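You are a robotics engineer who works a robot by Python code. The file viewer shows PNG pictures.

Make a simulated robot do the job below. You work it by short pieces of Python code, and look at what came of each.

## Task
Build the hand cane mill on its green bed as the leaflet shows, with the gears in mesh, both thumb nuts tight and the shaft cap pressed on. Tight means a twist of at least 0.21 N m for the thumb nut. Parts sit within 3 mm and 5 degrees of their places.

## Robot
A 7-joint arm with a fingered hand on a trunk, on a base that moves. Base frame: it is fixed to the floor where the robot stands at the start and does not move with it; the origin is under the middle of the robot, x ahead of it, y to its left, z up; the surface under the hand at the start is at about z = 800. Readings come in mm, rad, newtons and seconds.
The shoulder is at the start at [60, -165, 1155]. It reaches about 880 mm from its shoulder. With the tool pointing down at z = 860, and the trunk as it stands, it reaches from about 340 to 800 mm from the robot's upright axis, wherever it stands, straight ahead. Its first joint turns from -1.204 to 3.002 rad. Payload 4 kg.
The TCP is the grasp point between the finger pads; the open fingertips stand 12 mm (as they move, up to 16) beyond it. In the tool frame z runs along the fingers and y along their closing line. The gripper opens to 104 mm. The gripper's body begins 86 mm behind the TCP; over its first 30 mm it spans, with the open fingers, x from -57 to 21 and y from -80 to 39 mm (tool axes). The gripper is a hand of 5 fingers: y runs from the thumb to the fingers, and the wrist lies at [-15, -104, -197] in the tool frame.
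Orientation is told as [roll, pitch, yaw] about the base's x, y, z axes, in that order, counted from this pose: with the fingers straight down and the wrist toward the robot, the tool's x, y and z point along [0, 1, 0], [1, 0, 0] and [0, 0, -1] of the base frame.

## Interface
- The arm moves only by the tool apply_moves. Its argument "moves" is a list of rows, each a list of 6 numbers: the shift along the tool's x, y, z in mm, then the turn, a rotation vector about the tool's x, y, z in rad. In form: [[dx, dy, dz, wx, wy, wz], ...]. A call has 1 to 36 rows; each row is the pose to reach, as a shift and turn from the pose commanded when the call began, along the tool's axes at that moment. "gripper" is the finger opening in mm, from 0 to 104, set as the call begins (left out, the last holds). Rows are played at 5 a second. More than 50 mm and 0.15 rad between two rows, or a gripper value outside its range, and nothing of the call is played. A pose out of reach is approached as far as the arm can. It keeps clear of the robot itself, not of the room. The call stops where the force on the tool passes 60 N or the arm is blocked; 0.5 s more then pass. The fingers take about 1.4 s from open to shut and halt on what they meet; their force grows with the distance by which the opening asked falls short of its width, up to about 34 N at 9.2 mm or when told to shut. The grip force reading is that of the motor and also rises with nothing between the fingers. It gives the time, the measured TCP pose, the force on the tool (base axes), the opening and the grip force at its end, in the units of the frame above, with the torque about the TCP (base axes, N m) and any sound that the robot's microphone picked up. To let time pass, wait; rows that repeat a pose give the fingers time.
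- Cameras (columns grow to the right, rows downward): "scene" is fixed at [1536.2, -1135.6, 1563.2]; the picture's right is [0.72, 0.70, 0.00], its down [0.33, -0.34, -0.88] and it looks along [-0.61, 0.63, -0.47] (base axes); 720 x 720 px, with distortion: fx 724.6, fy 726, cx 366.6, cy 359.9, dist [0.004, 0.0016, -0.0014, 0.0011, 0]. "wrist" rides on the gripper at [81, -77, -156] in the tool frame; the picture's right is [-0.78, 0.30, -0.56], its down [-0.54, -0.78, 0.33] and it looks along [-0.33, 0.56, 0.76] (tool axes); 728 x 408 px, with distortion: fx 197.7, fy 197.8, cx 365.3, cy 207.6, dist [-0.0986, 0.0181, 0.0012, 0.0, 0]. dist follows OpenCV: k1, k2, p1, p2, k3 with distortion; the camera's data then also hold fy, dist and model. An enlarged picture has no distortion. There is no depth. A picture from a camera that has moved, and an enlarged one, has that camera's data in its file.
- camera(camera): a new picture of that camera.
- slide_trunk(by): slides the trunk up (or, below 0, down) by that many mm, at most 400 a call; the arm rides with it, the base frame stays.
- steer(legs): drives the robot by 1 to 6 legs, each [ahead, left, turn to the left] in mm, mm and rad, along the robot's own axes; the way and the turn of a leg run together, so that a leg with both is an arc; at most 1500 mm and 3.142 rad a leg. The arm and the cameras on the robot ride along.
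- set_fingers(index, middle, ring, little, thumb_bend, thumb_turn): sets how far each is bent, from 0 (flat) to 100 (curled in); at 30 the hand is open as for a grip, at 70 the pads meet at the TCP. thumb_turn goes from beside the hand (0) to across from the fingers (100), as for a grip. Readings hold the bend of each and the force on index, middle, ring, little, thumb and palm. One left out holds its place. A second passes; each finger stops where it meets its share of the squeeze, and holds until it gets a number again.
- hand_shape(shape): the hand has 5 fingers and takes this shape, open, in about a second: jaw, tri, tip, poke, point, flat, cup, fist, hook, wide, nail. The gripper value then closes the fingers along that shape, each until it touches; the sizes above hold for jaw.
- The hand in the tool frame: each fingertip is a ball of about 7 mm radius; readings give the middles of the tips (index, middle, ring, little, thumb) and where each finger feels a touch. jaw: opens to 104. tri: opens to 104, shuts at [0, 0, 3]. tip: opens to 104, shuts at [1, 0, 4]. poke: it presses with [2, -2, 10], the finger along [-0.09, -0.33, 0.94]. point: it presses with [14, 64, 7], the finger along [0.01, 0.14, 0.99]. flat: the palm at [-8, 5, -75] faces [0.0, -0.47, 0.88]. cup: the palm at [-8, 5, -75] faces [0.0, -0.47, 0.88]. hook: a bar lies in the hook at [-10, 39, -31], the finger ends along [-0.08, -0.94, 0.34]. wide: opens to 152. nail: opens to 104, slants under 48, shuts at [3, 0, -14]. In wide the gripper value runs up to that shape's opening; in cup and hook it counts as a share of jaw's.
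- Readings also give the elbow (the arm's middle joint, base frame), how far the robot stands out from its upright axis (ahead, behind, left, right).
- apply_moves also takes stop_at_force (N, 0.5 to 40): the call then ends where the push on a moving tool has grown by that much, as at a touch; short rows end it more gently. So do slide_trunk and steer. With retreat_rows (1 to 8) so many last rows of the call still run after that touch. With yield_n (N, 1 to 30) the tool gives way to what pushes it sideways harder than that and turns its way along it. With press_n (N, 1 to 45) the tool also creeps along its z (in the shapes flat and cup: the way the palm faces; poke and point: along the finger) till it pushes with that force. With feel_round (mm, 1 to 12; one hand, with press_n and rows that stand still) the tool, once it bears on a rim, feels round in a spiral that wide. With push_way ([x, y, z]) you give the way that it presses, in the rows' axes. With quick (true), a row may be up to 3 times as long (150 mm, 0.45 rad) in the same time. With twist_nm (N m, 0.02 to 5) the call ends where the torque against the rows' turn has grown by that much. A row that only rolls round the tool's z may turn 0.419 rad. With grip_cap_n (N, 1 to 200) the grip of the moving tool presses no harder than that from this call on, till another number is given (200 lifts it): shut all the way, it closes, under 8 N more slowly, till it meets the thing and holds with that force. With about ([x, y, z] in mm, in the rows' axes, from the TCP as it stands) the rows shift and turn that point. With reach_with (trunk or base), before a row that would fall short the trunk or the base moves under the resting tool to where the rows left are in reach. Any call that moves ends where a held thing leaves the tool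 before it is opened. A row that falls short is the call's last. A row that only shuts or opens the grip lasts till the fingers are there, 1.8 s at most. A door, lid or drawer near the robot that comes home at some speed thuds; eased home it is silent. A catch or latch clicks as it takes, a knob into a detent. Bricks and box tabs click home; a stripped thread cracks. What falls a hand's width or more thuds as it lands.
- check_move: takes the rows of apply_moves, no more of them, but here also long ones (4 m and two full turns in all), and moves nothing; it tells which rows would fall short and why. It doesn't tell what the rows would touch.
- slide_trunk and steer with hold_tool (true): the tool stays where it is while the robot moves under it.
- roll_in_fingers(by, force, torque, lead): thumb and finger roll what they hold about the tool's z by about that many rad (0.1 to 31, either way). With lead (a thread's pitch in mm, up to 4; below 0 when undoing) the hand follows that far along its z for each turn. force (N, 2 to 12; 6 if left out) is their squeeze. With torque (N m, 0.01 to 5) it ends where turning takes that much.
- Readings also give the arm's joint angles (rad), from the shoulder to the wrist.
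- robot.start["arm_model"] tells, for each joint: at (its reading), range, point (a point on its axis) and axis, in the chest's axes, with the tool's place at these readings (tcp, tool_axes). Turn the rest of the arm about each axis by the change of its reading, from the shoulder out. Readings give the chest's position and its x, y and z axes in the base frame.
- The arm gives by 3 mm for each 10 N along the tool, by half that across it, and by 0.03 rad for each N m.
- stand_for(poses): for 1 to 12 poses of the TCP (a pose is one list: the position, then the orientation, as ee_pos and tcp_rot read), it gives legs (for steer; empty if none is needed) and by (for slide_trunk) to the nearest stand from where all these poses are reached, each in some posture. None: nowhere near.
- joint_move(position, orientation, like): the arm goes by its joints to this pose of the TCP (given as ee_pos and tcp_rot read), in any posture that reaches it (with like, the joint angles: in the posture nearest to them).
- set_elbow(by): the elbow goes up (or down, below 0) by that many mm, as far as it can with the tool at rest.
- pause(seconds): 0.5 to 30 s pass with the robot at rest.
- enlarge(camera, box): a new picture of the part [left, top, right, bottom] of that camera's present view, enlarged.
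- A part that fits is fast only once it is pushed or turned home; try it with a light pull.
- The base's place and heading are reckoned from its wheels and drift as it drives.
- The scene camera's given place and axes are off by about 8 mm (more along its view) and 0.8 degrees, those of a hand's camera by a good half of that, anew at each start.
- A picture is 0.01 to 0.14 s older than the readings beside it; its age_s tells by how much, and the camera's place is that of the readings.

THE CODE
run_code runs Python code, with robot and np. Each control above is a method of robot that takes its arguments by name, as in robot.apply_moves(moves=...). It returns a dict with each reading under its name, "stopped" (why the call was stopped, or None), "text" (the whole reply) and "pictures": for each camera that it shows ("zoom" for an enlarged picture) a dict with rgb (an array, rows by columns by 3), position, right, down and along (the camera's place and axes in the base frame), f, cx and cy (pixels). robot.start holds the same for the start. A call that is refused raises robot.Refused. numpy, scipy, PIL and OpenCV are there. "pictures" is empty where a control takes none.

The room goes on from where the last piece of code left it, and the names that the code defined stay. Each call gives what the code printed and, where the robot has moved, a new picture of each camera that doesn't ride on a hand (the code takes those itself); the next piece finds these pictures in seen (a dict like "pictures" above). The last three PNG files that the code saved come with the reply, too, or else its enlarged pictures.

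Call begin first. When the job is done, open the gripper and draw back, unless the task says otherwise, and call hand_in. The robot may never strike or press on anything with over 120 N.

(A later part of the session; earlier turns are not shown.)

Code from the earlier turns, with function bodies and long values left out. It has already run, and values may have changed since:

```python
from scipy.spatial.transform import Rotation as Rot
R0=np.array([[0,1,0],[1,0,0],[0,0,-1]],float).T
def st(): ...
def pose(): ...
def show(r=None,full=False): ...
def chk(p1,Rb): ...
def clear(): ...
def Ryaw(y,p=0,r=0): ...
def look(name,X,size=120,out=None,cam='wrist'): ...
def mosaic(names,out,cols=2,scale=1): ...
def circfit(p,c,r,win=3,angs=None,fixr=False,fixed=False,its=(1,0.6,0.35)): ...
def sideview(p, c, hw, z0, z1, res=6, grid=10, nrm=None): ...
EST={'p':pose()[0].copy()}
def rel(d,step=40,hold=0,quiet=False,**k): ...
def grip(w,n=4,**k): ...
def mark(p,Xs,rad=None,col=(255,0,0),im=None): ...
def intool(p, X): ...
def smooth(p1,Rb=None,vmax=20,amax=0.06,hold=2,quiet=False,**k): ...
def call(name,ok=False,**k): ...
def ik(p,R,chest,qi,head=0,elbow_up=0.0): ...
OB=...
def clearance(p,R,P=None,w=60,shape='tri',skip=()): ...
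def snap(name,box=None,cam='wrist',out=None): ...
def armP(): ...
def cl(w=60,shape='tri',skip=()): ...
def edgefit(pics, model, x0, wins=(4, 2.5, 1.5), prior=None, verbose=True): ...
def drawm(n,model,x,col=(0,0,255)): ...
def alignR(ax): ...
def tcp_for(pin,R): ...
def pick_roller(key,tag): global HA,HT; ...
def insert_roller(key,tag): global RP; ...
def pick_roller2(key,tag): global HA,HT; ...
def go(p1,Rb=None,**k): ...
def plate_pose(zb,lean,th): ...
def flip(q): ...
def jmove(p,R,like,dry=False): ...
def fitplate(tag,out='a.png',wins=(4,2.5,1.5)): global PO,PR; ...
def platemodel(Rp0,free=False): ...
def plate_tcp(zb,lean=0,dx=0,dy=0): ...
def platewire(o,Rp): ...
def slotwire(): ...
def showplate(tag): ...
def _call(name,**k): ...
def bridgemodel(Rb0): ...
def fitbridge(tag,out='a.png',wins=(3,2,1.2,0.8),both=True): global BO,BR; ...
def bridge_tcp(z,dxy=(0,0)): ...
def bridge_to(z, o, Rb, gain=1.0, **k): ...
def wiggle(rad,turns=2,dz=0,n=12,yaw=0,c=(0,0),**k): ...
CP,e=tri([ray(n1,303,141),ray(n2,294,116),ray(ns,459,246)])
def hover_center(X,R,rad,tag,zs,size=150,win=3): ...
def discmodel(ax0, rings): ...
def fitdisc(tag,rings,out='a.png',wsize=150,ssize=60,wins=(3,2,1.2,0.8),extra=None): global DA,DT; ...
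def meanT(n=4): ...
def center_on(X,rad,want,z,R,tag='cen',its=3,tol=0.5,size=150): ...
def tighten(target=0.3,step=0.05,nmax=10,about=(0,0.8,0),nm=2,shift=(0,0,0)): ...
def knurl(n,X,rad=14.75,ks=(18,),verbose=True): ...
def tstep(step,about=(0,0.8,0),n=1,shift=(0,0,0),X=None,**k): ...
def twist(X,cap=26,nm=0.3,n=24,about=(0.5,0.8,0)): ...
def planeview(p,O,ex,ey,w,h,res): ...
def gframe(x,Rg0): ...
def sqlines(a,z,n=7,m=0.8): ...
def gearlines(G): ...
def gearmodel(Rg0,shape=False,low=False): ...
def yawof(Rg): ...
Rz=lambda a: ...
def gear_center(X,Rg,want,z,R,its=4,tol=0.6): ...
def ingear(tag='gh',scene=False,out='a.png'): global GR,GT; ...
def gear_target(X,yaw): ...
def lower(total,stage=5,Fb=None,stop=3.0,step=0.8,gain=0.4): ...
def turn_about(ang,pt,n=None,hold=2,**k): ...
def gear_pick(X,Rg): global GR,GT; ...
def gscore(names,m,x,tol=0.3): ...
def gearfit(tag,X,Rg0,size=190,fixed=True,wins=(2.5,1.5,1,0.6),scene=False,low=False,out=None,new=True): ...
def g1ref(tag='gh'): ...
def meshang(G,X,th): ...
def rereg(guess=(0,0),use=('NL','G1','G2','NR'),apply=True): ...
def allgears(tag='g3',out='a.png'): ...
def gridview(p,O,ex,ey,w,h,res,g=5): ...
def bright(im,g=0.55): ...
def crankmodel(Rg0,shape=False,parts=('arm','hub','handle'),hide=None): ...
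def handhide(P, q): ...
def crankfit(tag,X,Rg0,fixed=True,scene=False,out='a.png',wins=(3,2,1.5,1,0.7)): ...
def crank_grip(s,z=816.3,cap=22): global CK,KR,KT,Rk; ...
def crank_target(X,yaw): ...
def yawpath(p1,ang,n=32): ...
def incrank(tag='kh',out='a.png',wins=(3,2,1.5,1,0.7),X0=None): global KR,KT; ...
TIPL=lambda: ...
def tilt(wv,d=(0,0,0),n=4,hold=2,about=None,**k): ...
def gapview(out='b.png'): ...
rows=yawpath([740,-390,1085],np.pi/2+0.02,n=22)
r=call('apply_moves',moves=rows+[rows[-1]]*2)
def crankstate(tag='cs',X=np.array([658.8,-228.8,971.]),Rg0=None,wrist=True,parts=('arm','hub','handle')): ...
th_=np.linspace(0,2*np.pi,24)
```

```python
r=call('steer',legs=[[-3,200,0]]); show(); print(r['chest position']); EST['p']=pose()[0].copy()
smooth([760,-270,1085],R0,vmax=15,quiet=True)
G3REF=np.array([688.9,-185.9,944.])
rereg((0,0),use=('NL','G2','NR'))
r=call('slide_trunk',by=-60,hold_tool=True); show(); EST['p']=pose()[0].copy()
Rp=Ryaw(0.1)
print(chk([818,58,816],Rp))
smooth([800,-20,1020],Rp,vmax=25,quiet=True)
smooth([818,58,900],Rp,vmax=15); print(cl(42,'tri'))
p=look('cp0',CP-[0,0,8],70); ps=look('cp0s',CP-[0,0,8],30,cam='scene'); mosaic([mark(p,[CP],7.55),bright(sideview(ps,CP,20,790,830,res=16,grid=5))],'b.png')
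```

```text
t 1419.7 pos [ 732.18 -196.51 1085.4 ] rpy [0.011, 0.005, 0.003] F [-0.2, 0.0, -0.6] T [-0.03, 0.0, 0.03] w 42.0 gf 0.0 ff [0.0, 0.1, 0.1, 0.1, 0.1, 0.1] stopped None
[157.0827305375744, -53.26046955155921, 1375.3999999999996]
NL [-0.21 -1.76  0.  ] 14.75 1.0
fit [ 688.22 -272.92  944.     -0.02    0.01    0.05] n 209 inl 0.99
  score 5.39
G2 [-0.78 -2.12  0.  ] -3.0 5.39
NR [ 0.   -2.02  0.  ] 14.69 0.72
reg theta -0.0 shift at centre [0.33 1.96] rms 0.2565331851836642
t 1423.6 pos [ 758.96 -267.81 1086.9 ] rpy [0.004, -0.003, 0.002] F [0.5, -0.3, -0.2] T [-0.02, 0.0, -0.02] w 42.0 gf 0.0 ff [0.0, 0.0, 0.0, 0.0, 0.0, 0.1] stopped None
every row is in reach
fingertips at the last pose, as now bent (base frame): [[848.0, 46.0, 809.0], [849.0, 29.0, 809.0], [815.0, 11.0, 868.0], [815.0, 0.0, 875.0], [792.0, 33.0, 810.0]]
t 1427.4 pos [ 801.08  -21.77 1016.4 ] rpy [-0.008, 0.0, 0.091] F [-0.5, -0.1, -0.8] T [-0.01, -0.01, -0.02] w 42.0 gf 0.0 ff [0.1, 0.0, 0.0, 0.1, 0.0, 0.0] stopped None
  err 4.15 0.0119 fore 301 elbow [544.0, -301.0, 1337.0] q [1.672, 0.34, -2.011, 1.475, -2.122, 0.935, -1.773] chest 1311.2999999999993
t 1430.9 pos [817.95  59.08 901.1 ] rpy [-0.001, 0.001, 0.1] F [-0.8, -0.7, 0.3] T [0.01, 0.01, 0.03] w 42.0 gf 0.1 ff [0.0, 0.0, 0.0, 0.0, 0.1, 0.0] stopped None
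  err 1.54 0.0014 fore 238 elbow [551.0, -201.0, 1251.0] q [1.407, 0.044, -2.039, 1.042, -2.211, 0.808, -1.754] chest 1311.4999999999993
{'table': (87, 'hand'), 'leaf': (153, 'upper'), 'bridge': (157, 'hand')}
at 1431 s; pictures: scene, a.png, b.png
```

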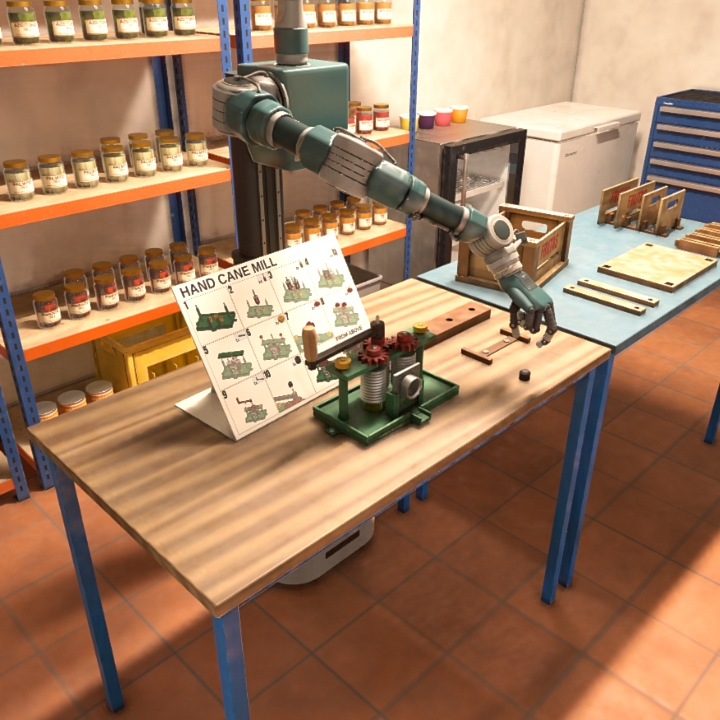

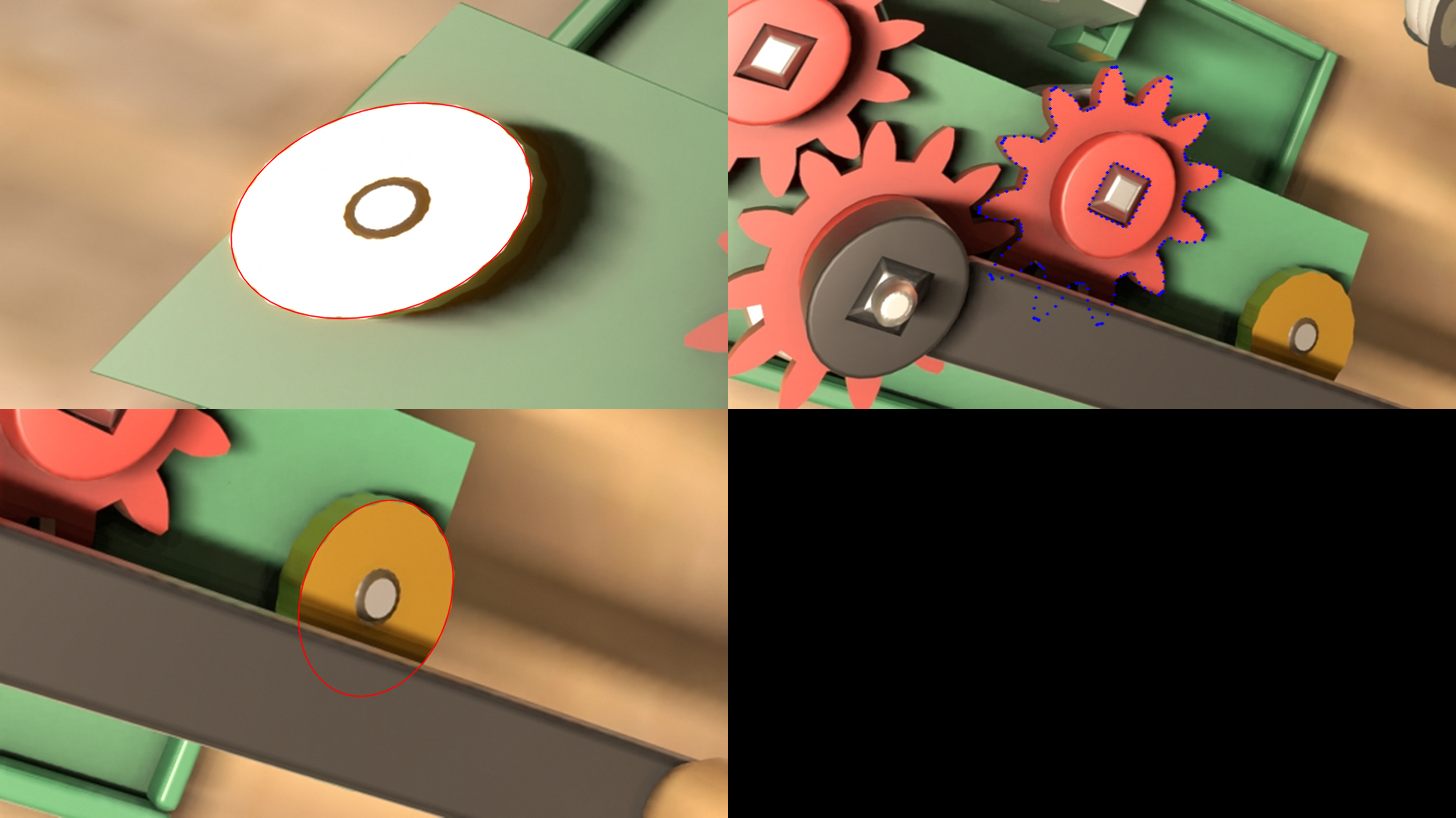

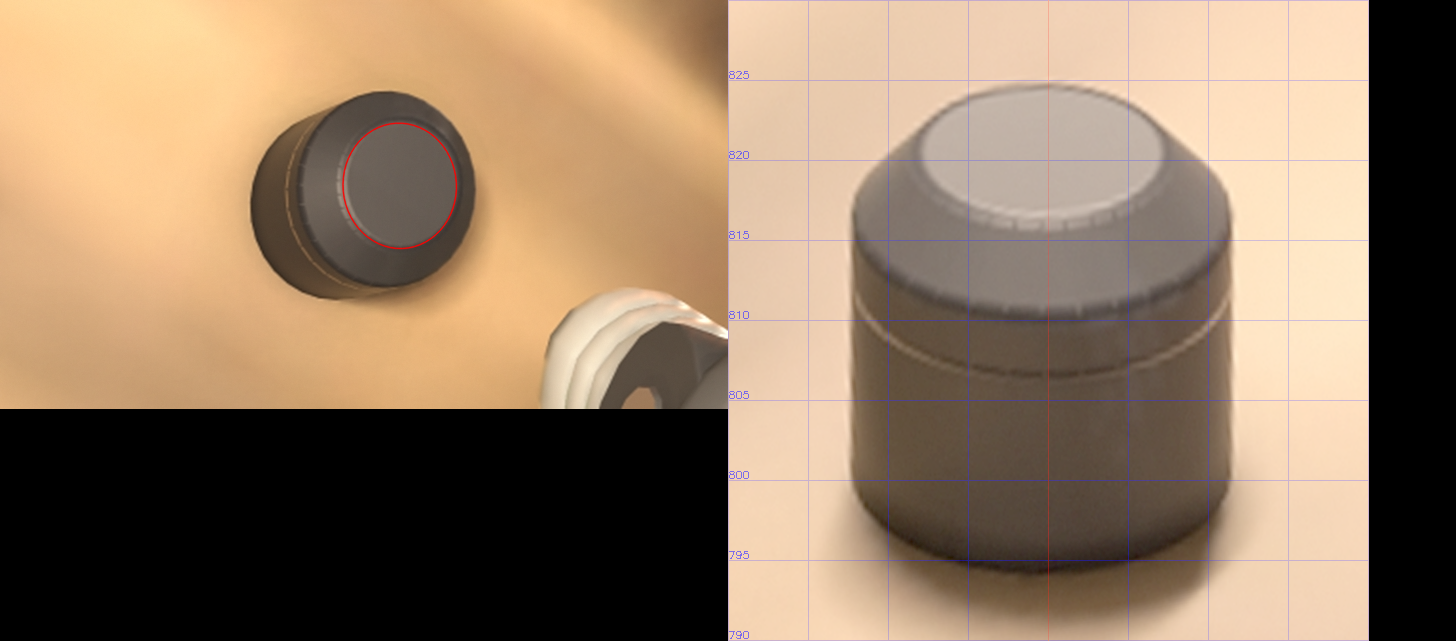

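```python
smooth([780,-40,1030],Ryaw(0.05),vmax=20,quiet=True)
smooth([690,-215,1045],R0,vmax=20,quiet=True)
r=call('hand_shape',shape='poke'); print(r['fingertips'])
go([660,-218,1012],R0,step=8,stop_at_force=3)
p=look('hb',[658.3,-229,975],90); c,r_,q=circfit(p,[658.3,-229.5,988.3],2.3,1.5); print(c,r_,q,intool(p,c))
look('b',[659,-225,985],80,cam='scene'); mosaic([mark(p,[c],2.3),'b'],'a.png'); print(st()['fingertips'])
```

```text
[[1.9, 5.3, 4.5], [-9.0, -3.5, -45.0], [-24.9, -7.3, -53.2], [-38.2, -8.4, -55.8], [11.0, 0.6, -38.8]]
t 1442.2 pos [ 660.86 -217.76 1013.  ] rpy [0.003, -0.004, -0.004] F [0.0, 0.1, -0.2] T [-0.03, -0.01, 0.0] w 0.0 gf 0.0 ff [0.0, 0.0, 0.1, 0.1, 0.0, 0.1] stopped None
  err 1.34 0.0063 fore 208 elbow [413.0, -486.0, 1339.0] q [1.71, 1.026, -2.133, 2.131, -2.473, 0.993, -1.639] chest 1327.1999999999994
[ 658.86 -229.74  988.3 ] 3.257780500504307 0.6333333333333333 [-11.78  -1.42  24.12]
[[2.7, 1.1, 3.3], [-9.4, -3.9, -47.4], [-25.6, -6.5, -55.6], [-36.8, -9.8, -61.6], [6.8, -2.7, -40.9]]
at 1442 s; pictures: scene, a.png
```

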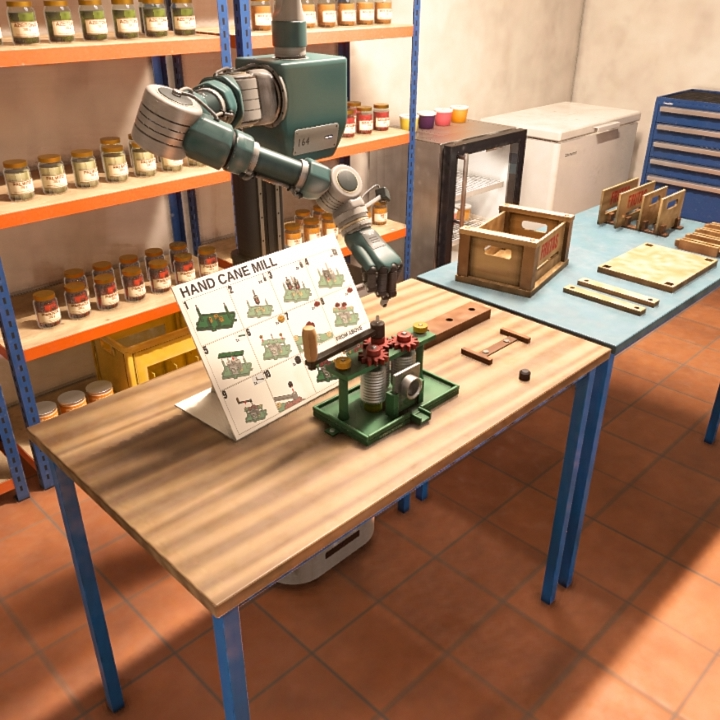

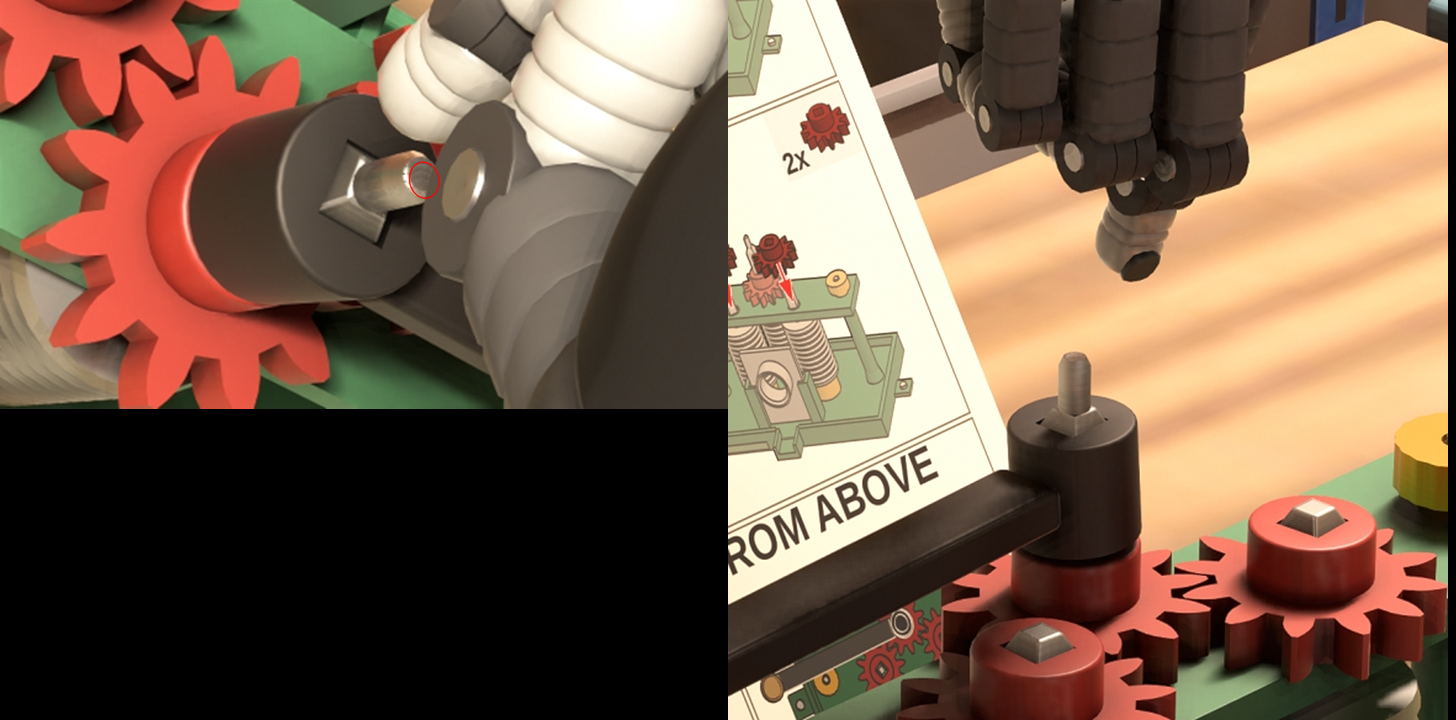

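```python
EST['p']=pose()[0].copy()
rel([-3.2,-2.8,-12],step=3,hold=2,stop_at_force=3)
print(pose()[0]+pose()[1]@np.array(st()['fingertips'][0]))
r=rel([0,0,-24],step=1,stop_at_force=3)
print(pose()[0]+pose()[1]@np.array(st()['fingertips'][0]),st().get('touch'))
look('a',[658.3,-229,975],90); look('b',[659,-225,970],60,cam='scene'); mosaic(['a','b'],'a.png')
```

```text
t 1443.9 pos [ 656.41 -219.57 1000.3 ] rpy [0.003, -0.004, -0.004] F [0.8, 0.7, 0.4] T [-0.01, -0.03, -0.01] w 0.0 gf 0.0 ff [0.0, 0.0, 0.0, 0.1, 0.0, 0.0] stopped None
[ 657.53 -216.86  997.01]
t 1448.8 pos [ 655.23 -220.3   982.1 ] rpy [0.005, -0.002, -0.004] F [0.8, -0.1, -0.7] T [0.01, 0.04, 0.01] w 0.0 gf 0.0 ff [0.0, 0.0, 0.0, 0.0, 0.0, 0.0] stopped stopped in row 22: the force on the tool changed by as much as was asked; the commanded pose now lies on the row's line, as far along as the tool got
[ 654.35 -217.09  979.81] None
at 1449 s; pictures: scene, a.png
```

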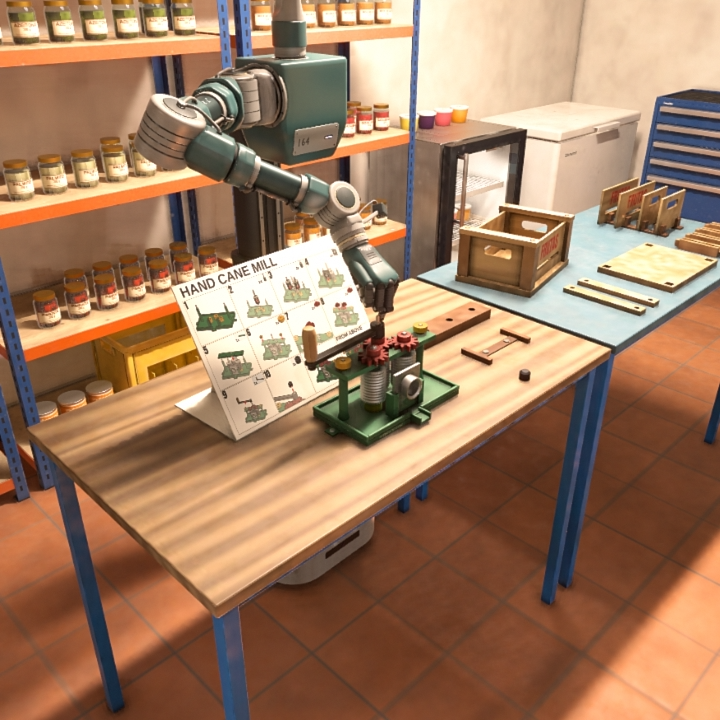

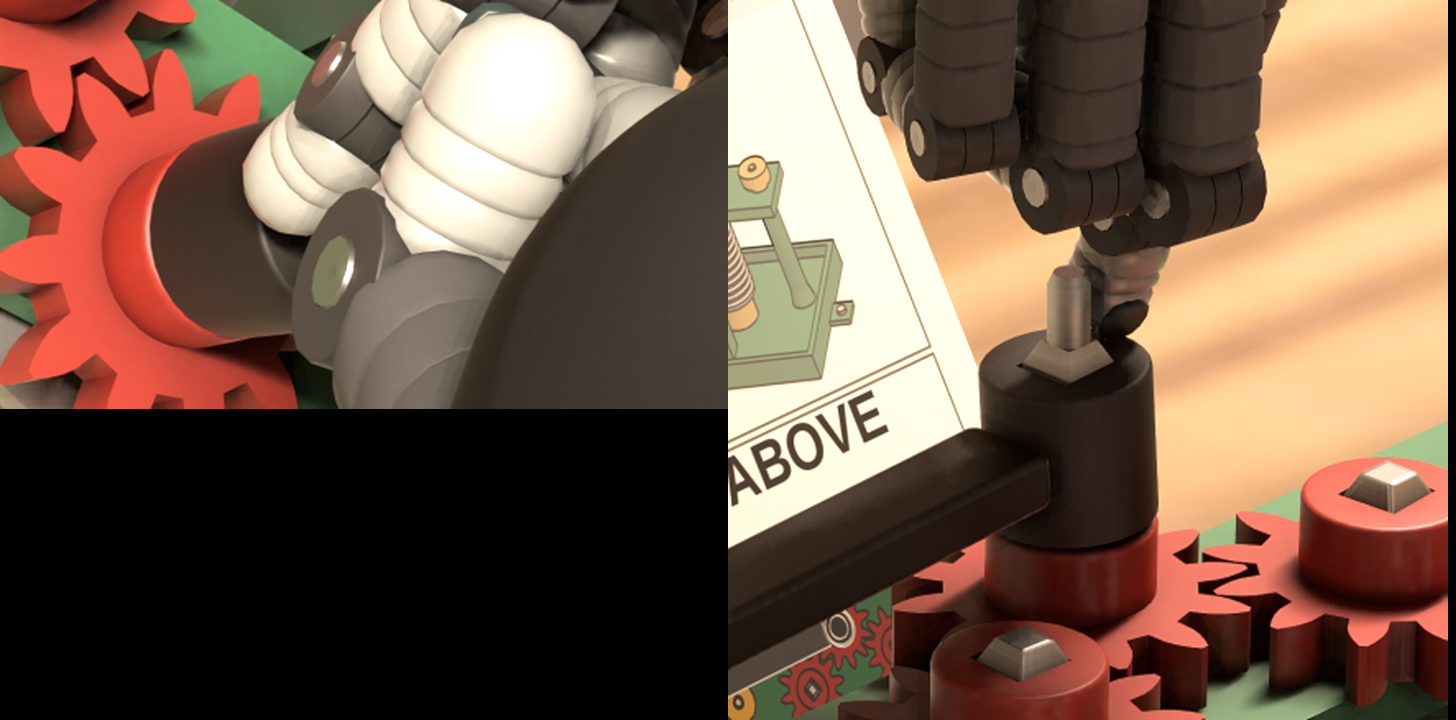

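```python
rel([4.2,-1.0,1.0],step=1.5,hold=2,stop_at_force=4)
print(pose()[0]+pose()[1]@np.array(st()['fingertips'][0]))
gapview('c.png')
for f in (8,18):
    r=call('apply_moves',moves=[[0]*6]*8,press_n=f,push_way=[0,0,1]); show(); print(r.get('mean force'),pose()[0]+pose()[1]@np.array(st()['fingertips'][0]),st().get('touch'))
    if np.linalg.norm(r['force'][:2])>8: break
gapview('b.png'); look('a',[659,-225,970],60,cam='scene',out='a.png');
```

```text
t 1450.2 pos [ 661.59 -222.84  981.3 ] rpy [0.003, -0.004, -0.004] F [-0.3, 0.5, -0.1] T [0.0, 0.0, 0.03] w 0.0 gf 0.1 ff [0.1, 0.0, 0.1, 0.0, 0.0, 0.0] stopped None
[ 660.71 -219.63  979.01]
t 1452.3 pos [ 662.27 -221.72  980.7 ] rpy [0.005, -0.008, -0.001] F [-1.4, 0.7, 9.2] T [0.04, 0.03, 0.01] w 0.0 gf 0.0 ff [8.9, 0.0, 0.0, 0.1, 0.0, 0.0] stopped None
[0.47, 0.13, 7.03] [ 662.1  -219.9   977.51] [[3.4, 2.8, 11.4], None, None, None, None]
t 1454.4 pos [ 663.32 -219.8   980.1 ] rpy [0.008, -0.016, 0.001] F [-0.6, 0.2, 17.7] T [0.07, -0.04, -0.01] w 0.0 gf 0.0 ff [18.4, 0.0, 0.1, 0.0, 0.1, 0.0] stopped None
[0.38, 0.72, 16.11] [ 661.94 -216.79  978.8 ] [[4.3, 2.0, 9.7], None, None, None, None]
at 1454 s; pictures: scene, c.png, b.png, a.png
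```

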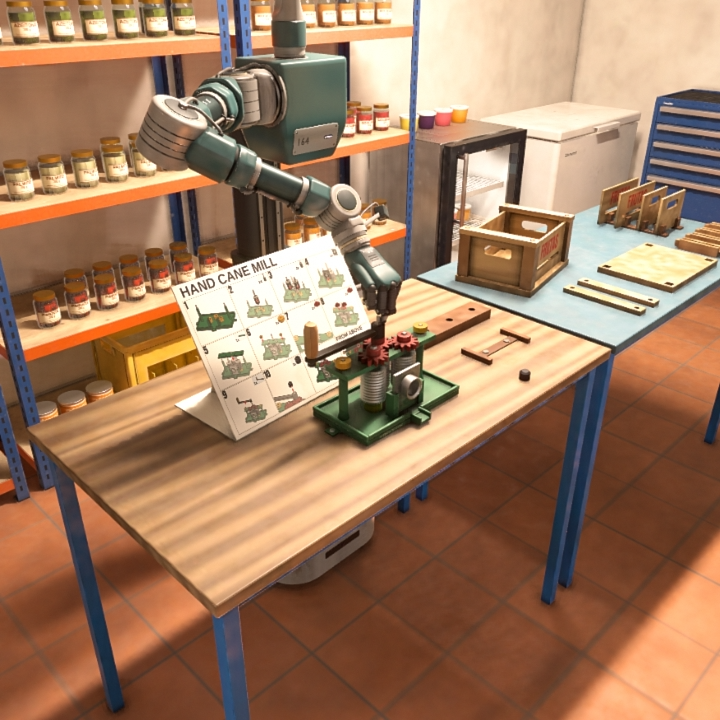

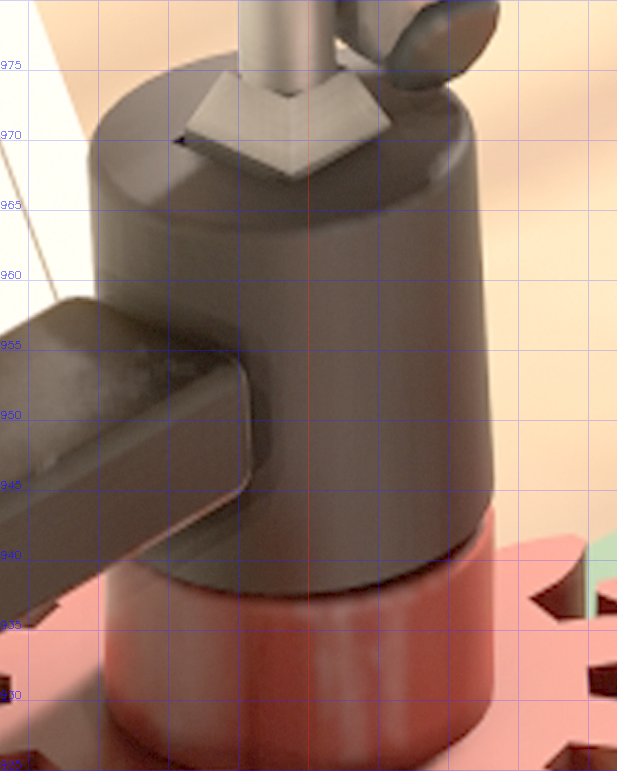

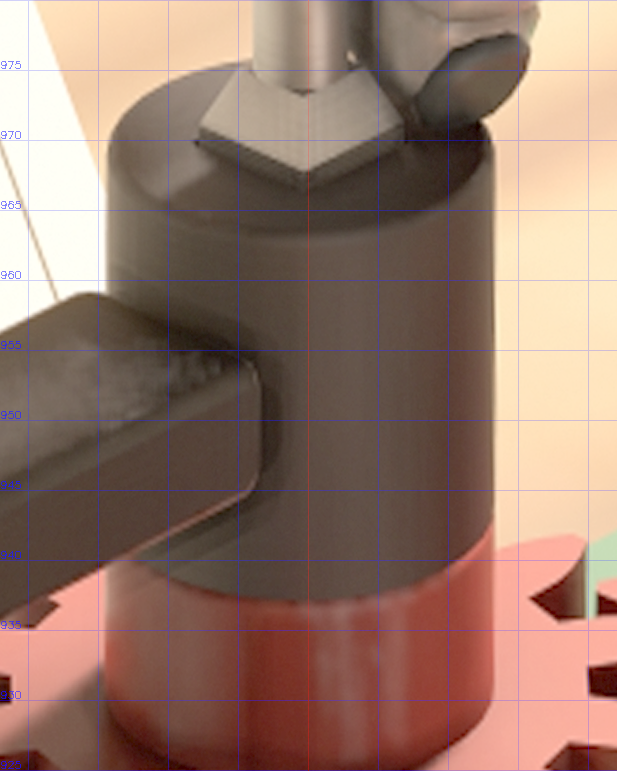

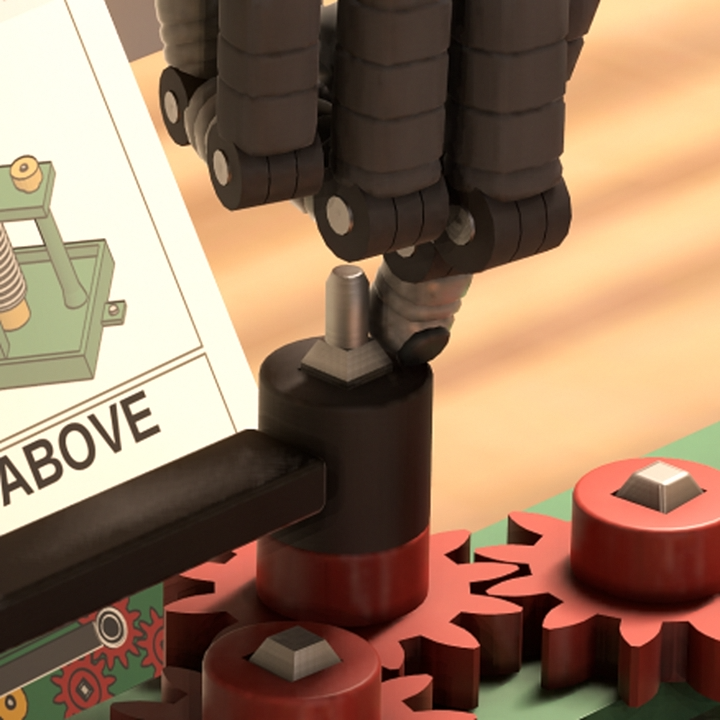

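```python
EST['p']=pose()[0].copy()
rel([0,0,8],step=1.5,hold=1); rel([5,5,60],step=10,quiet=True); EST['p']=pose()[0].copy()
smooth([740,-300,1075],R0,vmax=15,quiet=True)
call('hand_shape',shape='tri'); grip(40,3)
CK,Rk=crankstate(X=np.array([658.8,-229,970.3])); gapview()
p=look('tip',[659,-229,980],36); c,r_,q=circfit(p,[658.8,-229.3,988.3],2.3,1.2); print(c,r_,q)
ps=look('tips',[659,-229,982],26,cam='scene'); mosaic([mark(p,[c],2.3),sideview(ps,c,12,968,996,res=20,grid=2)],'c.png')
```

```text
t 1456.3 pos [ 662.66 -221.71  981.5 ] rpy [0.006, -0.009, -0.001] F [-0.4, 1.4, 6.3] T [-0.01, -0.03, -0.01] w 0.0 gf 0.1 ff [7.2, 0.0, 0.0, 0.0, 0.0, 0.0] stopped None
t 1464.1 pos [ 740.54 -299.28 1073.5 ] rpy [0.003, -0.004, -0.003] F [0.0, 0.4, 0.2] T [0.0, -0.04, 0.01] w 40.5 gf 0.0 ff [0.1, 0.1, 0.0, 0.0, 0.1, 0.0] stopped None
  tips [[9.1, 26.7, 4.0], [-9.2, 26.9, 3.4], [-25.6, -6.5, -55.6], [-35.2, -8.2, -60.2], [0.3, -27.6, 3.0]]
fit [ 659.79 -229.89  971.16   -2.28    0.99   -0.22] n 409 inl 0.69
hub top [ 659.79 -229.89  971.16] axis [0.023, -0.05, 0.998] tilt deg 3.14 yaw -90.1
[ 659.54 -229.31  988.3 ] 2.156913544891049 1.0
at 1464 s; pictures: scene, a.png, b.png, c.png
```

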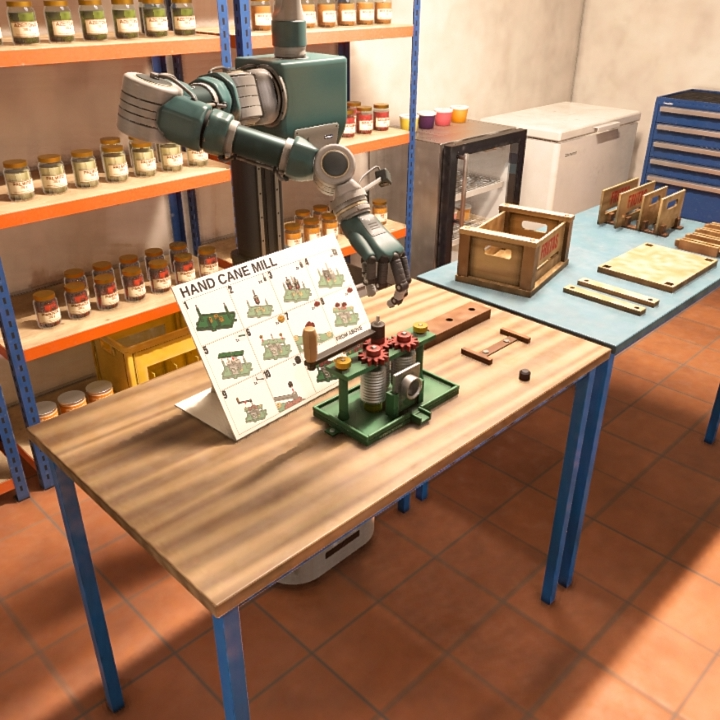

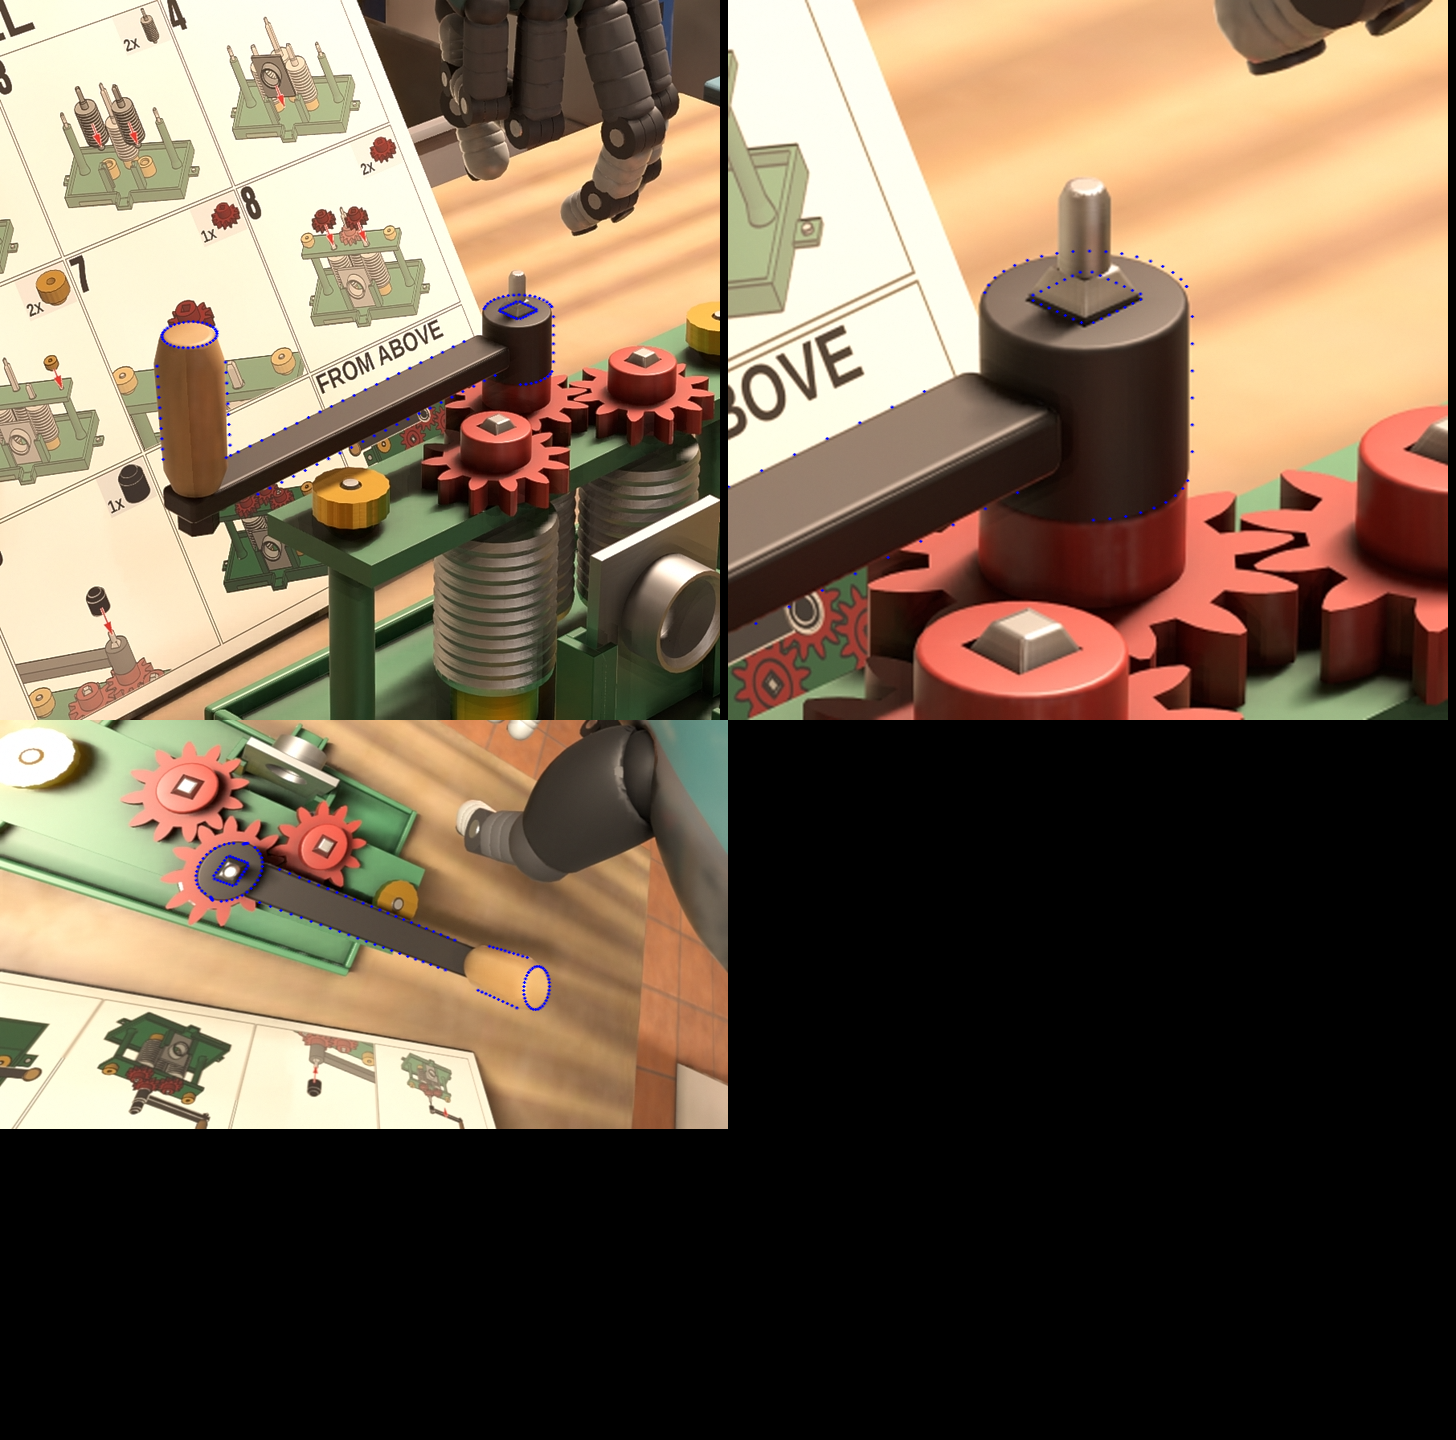

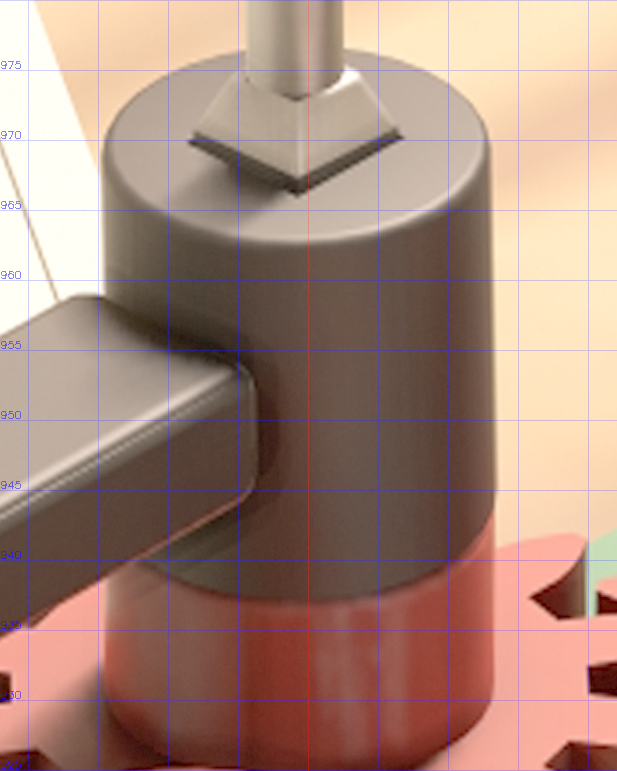

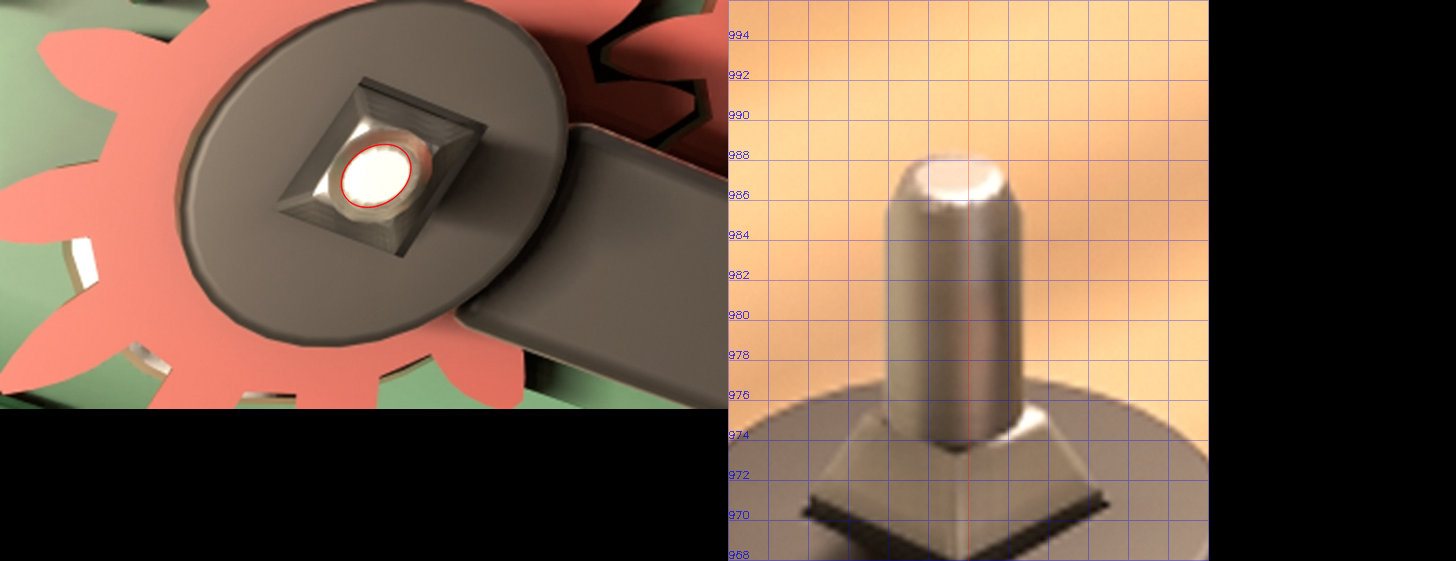

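```python
import inspect
print(pose())
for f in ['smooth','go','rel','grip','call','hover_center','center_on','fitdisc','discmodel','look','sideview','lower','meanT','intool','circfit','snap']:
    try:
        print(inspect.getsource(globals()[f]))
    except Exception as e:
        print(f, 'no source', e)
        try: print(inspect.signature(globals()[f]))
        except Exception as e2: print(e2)
```

```text
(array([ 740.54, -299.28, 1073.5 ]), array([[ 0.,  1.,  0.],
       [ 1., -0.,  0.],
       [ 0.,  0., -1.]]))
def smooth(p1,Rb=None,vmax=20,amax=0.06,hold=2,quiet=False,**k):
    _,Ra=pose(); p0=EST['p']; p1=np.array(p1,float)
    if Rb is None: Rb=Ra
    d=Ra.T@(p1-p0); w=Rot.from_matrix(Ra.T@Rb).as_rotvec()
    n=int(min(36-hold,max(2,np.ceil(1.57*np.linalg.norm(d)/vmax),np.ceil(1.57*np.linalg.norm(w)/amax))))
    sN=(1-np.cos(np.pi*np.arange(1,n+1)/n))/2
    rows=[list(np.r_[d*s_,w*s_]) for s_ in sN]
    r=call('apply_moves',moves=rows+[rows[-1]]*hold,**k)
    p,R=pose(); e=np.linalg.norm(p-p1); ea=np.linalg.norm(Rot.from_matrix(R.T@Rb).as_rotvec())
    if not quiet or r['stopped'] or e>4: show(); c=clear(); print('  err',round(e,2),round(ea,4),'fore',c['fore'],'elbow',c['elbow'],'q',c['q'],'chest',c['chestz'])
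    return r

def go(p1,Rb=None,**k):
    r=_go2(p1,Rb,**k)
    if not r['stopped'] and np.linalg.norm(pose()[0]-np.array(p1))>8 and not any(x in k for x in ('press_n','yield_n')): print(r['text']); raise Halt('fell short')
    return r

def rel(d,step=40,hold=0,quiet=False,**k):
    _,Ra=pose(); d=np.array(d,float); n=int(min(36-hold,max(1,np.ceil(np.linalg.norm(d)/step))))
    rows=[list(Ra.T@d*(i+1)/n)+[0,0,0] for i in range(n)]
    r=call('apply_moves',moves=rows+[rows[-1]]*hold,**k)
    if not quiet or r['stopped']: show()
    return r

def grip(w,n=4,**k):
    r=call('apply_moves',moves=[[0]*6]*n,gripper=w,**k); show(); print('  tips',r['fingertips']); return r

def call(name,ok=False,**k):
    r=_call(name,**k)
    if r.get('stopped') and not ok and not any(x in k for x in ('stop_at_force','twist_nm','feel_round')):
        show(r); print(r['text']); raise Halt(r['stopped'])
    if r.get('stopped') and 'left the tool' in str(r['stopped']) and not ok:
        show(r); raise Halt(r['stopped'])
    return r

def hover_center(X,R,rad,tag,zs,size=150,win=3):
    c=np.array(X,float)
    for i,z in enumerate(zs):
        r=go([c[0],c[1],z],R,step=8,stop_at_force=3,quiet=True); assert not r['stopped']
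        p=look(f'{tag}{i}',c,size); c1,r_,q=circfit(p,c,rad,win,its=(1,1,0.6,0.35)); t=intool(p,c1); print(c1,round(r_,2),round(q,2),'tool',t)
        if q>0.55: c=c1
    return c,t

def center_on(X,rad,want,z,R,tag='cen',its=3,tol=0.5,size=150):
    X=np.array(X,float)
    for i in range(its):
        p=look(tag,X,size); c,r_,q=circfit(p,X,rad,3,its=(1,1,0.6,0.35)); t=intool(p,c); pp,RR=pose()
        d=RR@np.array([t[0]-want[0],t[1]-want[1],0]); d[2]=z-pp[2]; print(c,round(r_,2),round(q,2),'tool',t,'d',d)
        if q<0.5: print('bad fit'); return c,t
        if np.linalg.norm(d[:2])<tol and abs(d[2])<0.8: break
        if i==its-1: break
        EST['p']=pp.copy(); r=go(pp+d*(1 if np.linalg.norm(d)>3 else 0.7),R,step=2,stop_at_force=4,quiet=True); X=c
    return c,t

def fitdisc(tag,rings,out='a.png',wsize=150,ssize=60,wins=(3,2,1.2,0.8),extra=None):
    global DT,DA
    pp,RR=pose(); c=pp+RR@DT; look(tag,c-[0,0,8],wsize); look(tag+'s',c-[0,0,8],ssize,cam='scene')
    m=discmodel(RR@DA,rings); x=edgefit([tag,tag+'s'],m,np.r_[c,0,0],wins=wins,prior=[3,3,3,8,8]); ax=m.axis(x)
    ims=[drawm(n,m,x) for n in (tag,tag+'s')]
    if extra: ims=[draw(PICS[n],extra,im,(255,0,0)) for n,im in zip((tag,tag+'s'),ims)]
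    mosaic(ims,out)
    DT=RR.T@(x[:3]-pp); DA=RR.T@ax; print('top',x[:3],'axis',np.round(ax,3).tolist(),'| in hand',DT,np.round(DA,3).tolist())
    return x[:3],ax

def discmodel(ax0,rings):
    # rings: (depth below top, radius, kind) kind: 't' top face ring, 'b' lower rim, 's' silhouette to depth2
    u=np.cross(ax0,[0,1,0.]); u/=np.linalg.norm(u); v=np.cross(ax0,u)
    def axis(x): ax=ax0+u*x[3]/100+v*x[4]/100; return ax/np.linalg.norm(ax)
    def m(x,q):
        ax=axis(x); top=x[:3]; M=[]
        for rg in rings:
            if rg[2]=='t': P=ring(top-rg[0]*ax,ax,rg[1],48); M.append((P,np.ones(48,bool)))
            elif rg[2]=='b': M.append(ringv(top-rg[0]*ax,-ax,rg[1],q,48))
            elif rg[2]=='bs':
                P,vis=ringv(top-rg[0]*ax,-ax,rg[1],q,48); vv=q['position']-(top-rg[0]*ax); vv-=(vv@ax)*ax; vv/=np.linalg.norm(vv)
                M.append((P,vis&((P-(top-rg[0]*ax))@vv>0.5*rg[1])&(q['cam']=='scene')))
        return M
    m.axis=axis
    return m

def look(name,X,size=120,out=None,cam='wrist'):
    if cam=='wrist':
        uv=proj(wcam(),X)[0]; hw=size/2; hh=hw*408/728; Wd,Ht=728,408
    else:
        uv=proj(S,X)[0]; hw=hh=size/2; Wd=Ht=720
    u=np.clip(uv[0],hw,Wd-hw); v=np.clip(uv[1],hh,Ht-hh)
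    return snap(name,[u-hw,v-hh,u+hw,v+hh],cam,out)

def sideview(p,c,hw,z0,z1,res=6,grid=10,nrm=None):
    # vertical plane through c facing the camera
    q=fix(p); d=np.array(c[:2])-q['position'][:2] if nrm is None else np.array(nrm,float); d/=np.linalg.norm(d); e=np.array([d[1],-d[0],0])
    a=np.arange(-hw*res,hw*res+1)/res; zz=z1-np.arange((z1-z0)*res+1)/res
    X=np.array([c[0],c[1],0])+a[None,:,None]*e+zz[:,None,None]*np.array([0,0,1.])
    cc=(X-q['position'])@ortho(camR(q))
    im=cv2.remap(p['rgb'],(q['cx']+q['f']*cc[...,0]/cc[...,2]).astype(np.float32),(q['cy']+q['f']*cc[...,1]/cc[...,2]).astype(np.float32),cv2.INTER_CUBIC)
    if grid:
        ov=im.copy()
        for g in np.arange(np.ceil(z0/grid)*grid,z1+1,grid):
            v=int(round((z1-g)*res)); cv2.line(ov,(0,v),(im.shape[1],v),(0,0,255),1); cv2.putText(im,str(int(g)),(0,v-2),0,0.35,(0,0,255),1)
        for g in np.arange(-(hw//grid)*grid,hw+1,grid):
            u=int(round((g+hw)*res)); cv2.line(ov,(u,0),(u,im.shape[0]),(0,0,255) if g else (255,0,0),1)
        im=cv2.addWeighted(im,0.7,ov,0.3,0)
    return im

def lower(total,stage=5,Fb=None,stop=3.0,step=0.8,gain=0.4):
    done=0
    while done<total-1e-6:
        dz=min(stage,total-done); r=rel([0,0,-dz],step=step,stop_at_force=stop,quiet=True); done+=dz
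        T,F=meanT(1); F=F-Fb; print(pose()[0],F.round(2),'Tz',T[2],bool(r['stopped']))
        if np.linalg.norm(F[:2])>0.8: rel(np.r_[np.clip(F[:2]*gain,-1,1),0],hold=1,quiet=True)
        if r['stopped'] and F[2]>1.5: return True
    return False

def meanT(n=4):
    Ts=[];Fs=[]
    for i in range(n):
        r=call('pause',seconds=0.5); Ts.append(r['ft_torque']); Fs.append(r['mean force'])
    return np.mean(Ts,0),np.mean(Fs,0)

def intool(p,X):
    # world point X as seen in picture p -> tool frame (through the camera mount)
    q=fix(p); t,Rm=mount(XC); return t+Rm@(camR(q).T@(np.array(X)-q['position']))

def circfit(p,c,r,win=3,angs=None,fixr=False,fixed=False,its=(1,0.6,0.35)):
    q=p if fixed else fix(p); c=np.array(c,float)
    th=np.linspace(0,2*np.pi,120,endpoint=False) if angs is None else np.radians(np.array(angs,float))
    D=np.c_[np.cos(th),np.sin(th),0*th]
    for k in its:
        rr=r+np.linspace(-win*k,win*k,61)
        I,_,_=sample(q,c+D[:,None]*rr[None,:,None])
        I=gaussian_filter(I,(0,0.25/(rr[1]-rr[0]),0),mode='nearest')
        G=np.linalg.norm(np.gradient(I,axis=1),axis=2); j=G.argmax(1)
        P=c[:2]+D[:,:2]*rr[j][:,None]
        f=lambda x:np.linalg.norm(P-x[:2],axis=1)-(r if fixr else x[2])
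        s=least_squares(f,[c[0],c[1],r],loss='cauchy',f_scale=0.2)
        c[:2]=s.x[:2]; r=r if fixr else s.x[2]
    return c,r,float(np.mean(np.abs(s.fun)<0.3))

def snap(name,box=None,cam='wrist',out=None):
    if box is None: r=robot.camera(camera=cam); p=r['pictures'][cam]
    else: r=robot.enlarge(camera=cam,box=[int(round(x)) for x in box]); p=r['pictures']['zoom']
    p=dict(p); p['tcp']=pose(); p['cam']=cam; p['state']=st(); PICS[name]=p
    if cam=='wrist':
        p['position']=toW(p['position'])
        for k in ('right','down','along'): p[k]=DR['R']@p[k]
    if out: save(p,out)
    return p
at 1464 s; pictures: none, as the robot has not moved
```

```python
smooth([780,-40,1075],Ryaw(0.1))
smooth([812,45,1000],Ryaw(0.1))
smooth([818,58,900],Ryaw(0.1))
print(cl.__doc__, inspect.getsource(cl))
p=look('cap0',CP,150,out='a.png')
c1,r_,q=circfit(p,CP,7.55,3,its=(1,1,0.6,0.35)); print(c1,r_,q,intool(p,c1))
snap('w',out='b.png');
```

```text
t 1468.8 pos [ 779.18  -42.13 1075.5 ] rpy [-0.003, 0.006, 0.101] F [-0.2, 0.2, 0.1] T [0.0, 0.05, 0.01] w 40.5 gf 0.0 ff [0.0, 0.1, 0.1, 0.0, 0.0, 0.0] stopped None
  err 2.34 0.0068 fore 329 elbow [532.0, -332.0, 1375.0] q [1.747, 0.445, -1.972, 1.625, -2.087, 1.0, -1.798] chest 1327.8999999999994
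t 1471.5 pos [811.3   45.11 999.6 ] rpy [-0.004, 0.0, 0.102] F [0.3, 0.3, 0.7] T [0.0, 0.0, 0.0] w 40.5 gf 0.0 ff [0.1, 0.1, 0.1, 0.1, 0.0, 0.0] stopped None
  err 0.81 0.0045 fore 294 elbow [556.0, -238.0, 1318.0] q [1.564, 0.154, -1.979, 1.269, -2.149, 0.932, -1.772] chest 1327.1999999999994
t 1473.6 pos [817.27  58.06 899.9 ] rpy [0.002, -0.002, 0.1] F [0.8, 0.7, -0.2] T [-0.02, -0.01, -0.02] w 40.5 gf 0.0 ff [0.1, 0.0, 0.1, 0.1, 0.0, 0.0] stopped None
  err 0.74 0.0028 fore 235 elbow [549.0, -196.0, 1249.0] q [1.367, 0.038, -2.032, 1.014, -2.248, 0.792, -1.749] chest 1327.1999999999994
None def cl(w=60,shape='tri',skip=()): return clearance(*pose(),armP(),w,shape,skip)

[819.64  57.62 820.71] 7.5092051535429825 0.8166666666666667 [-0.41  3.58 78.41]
at 1474 s; pictures: scene, a.png, b.png
```

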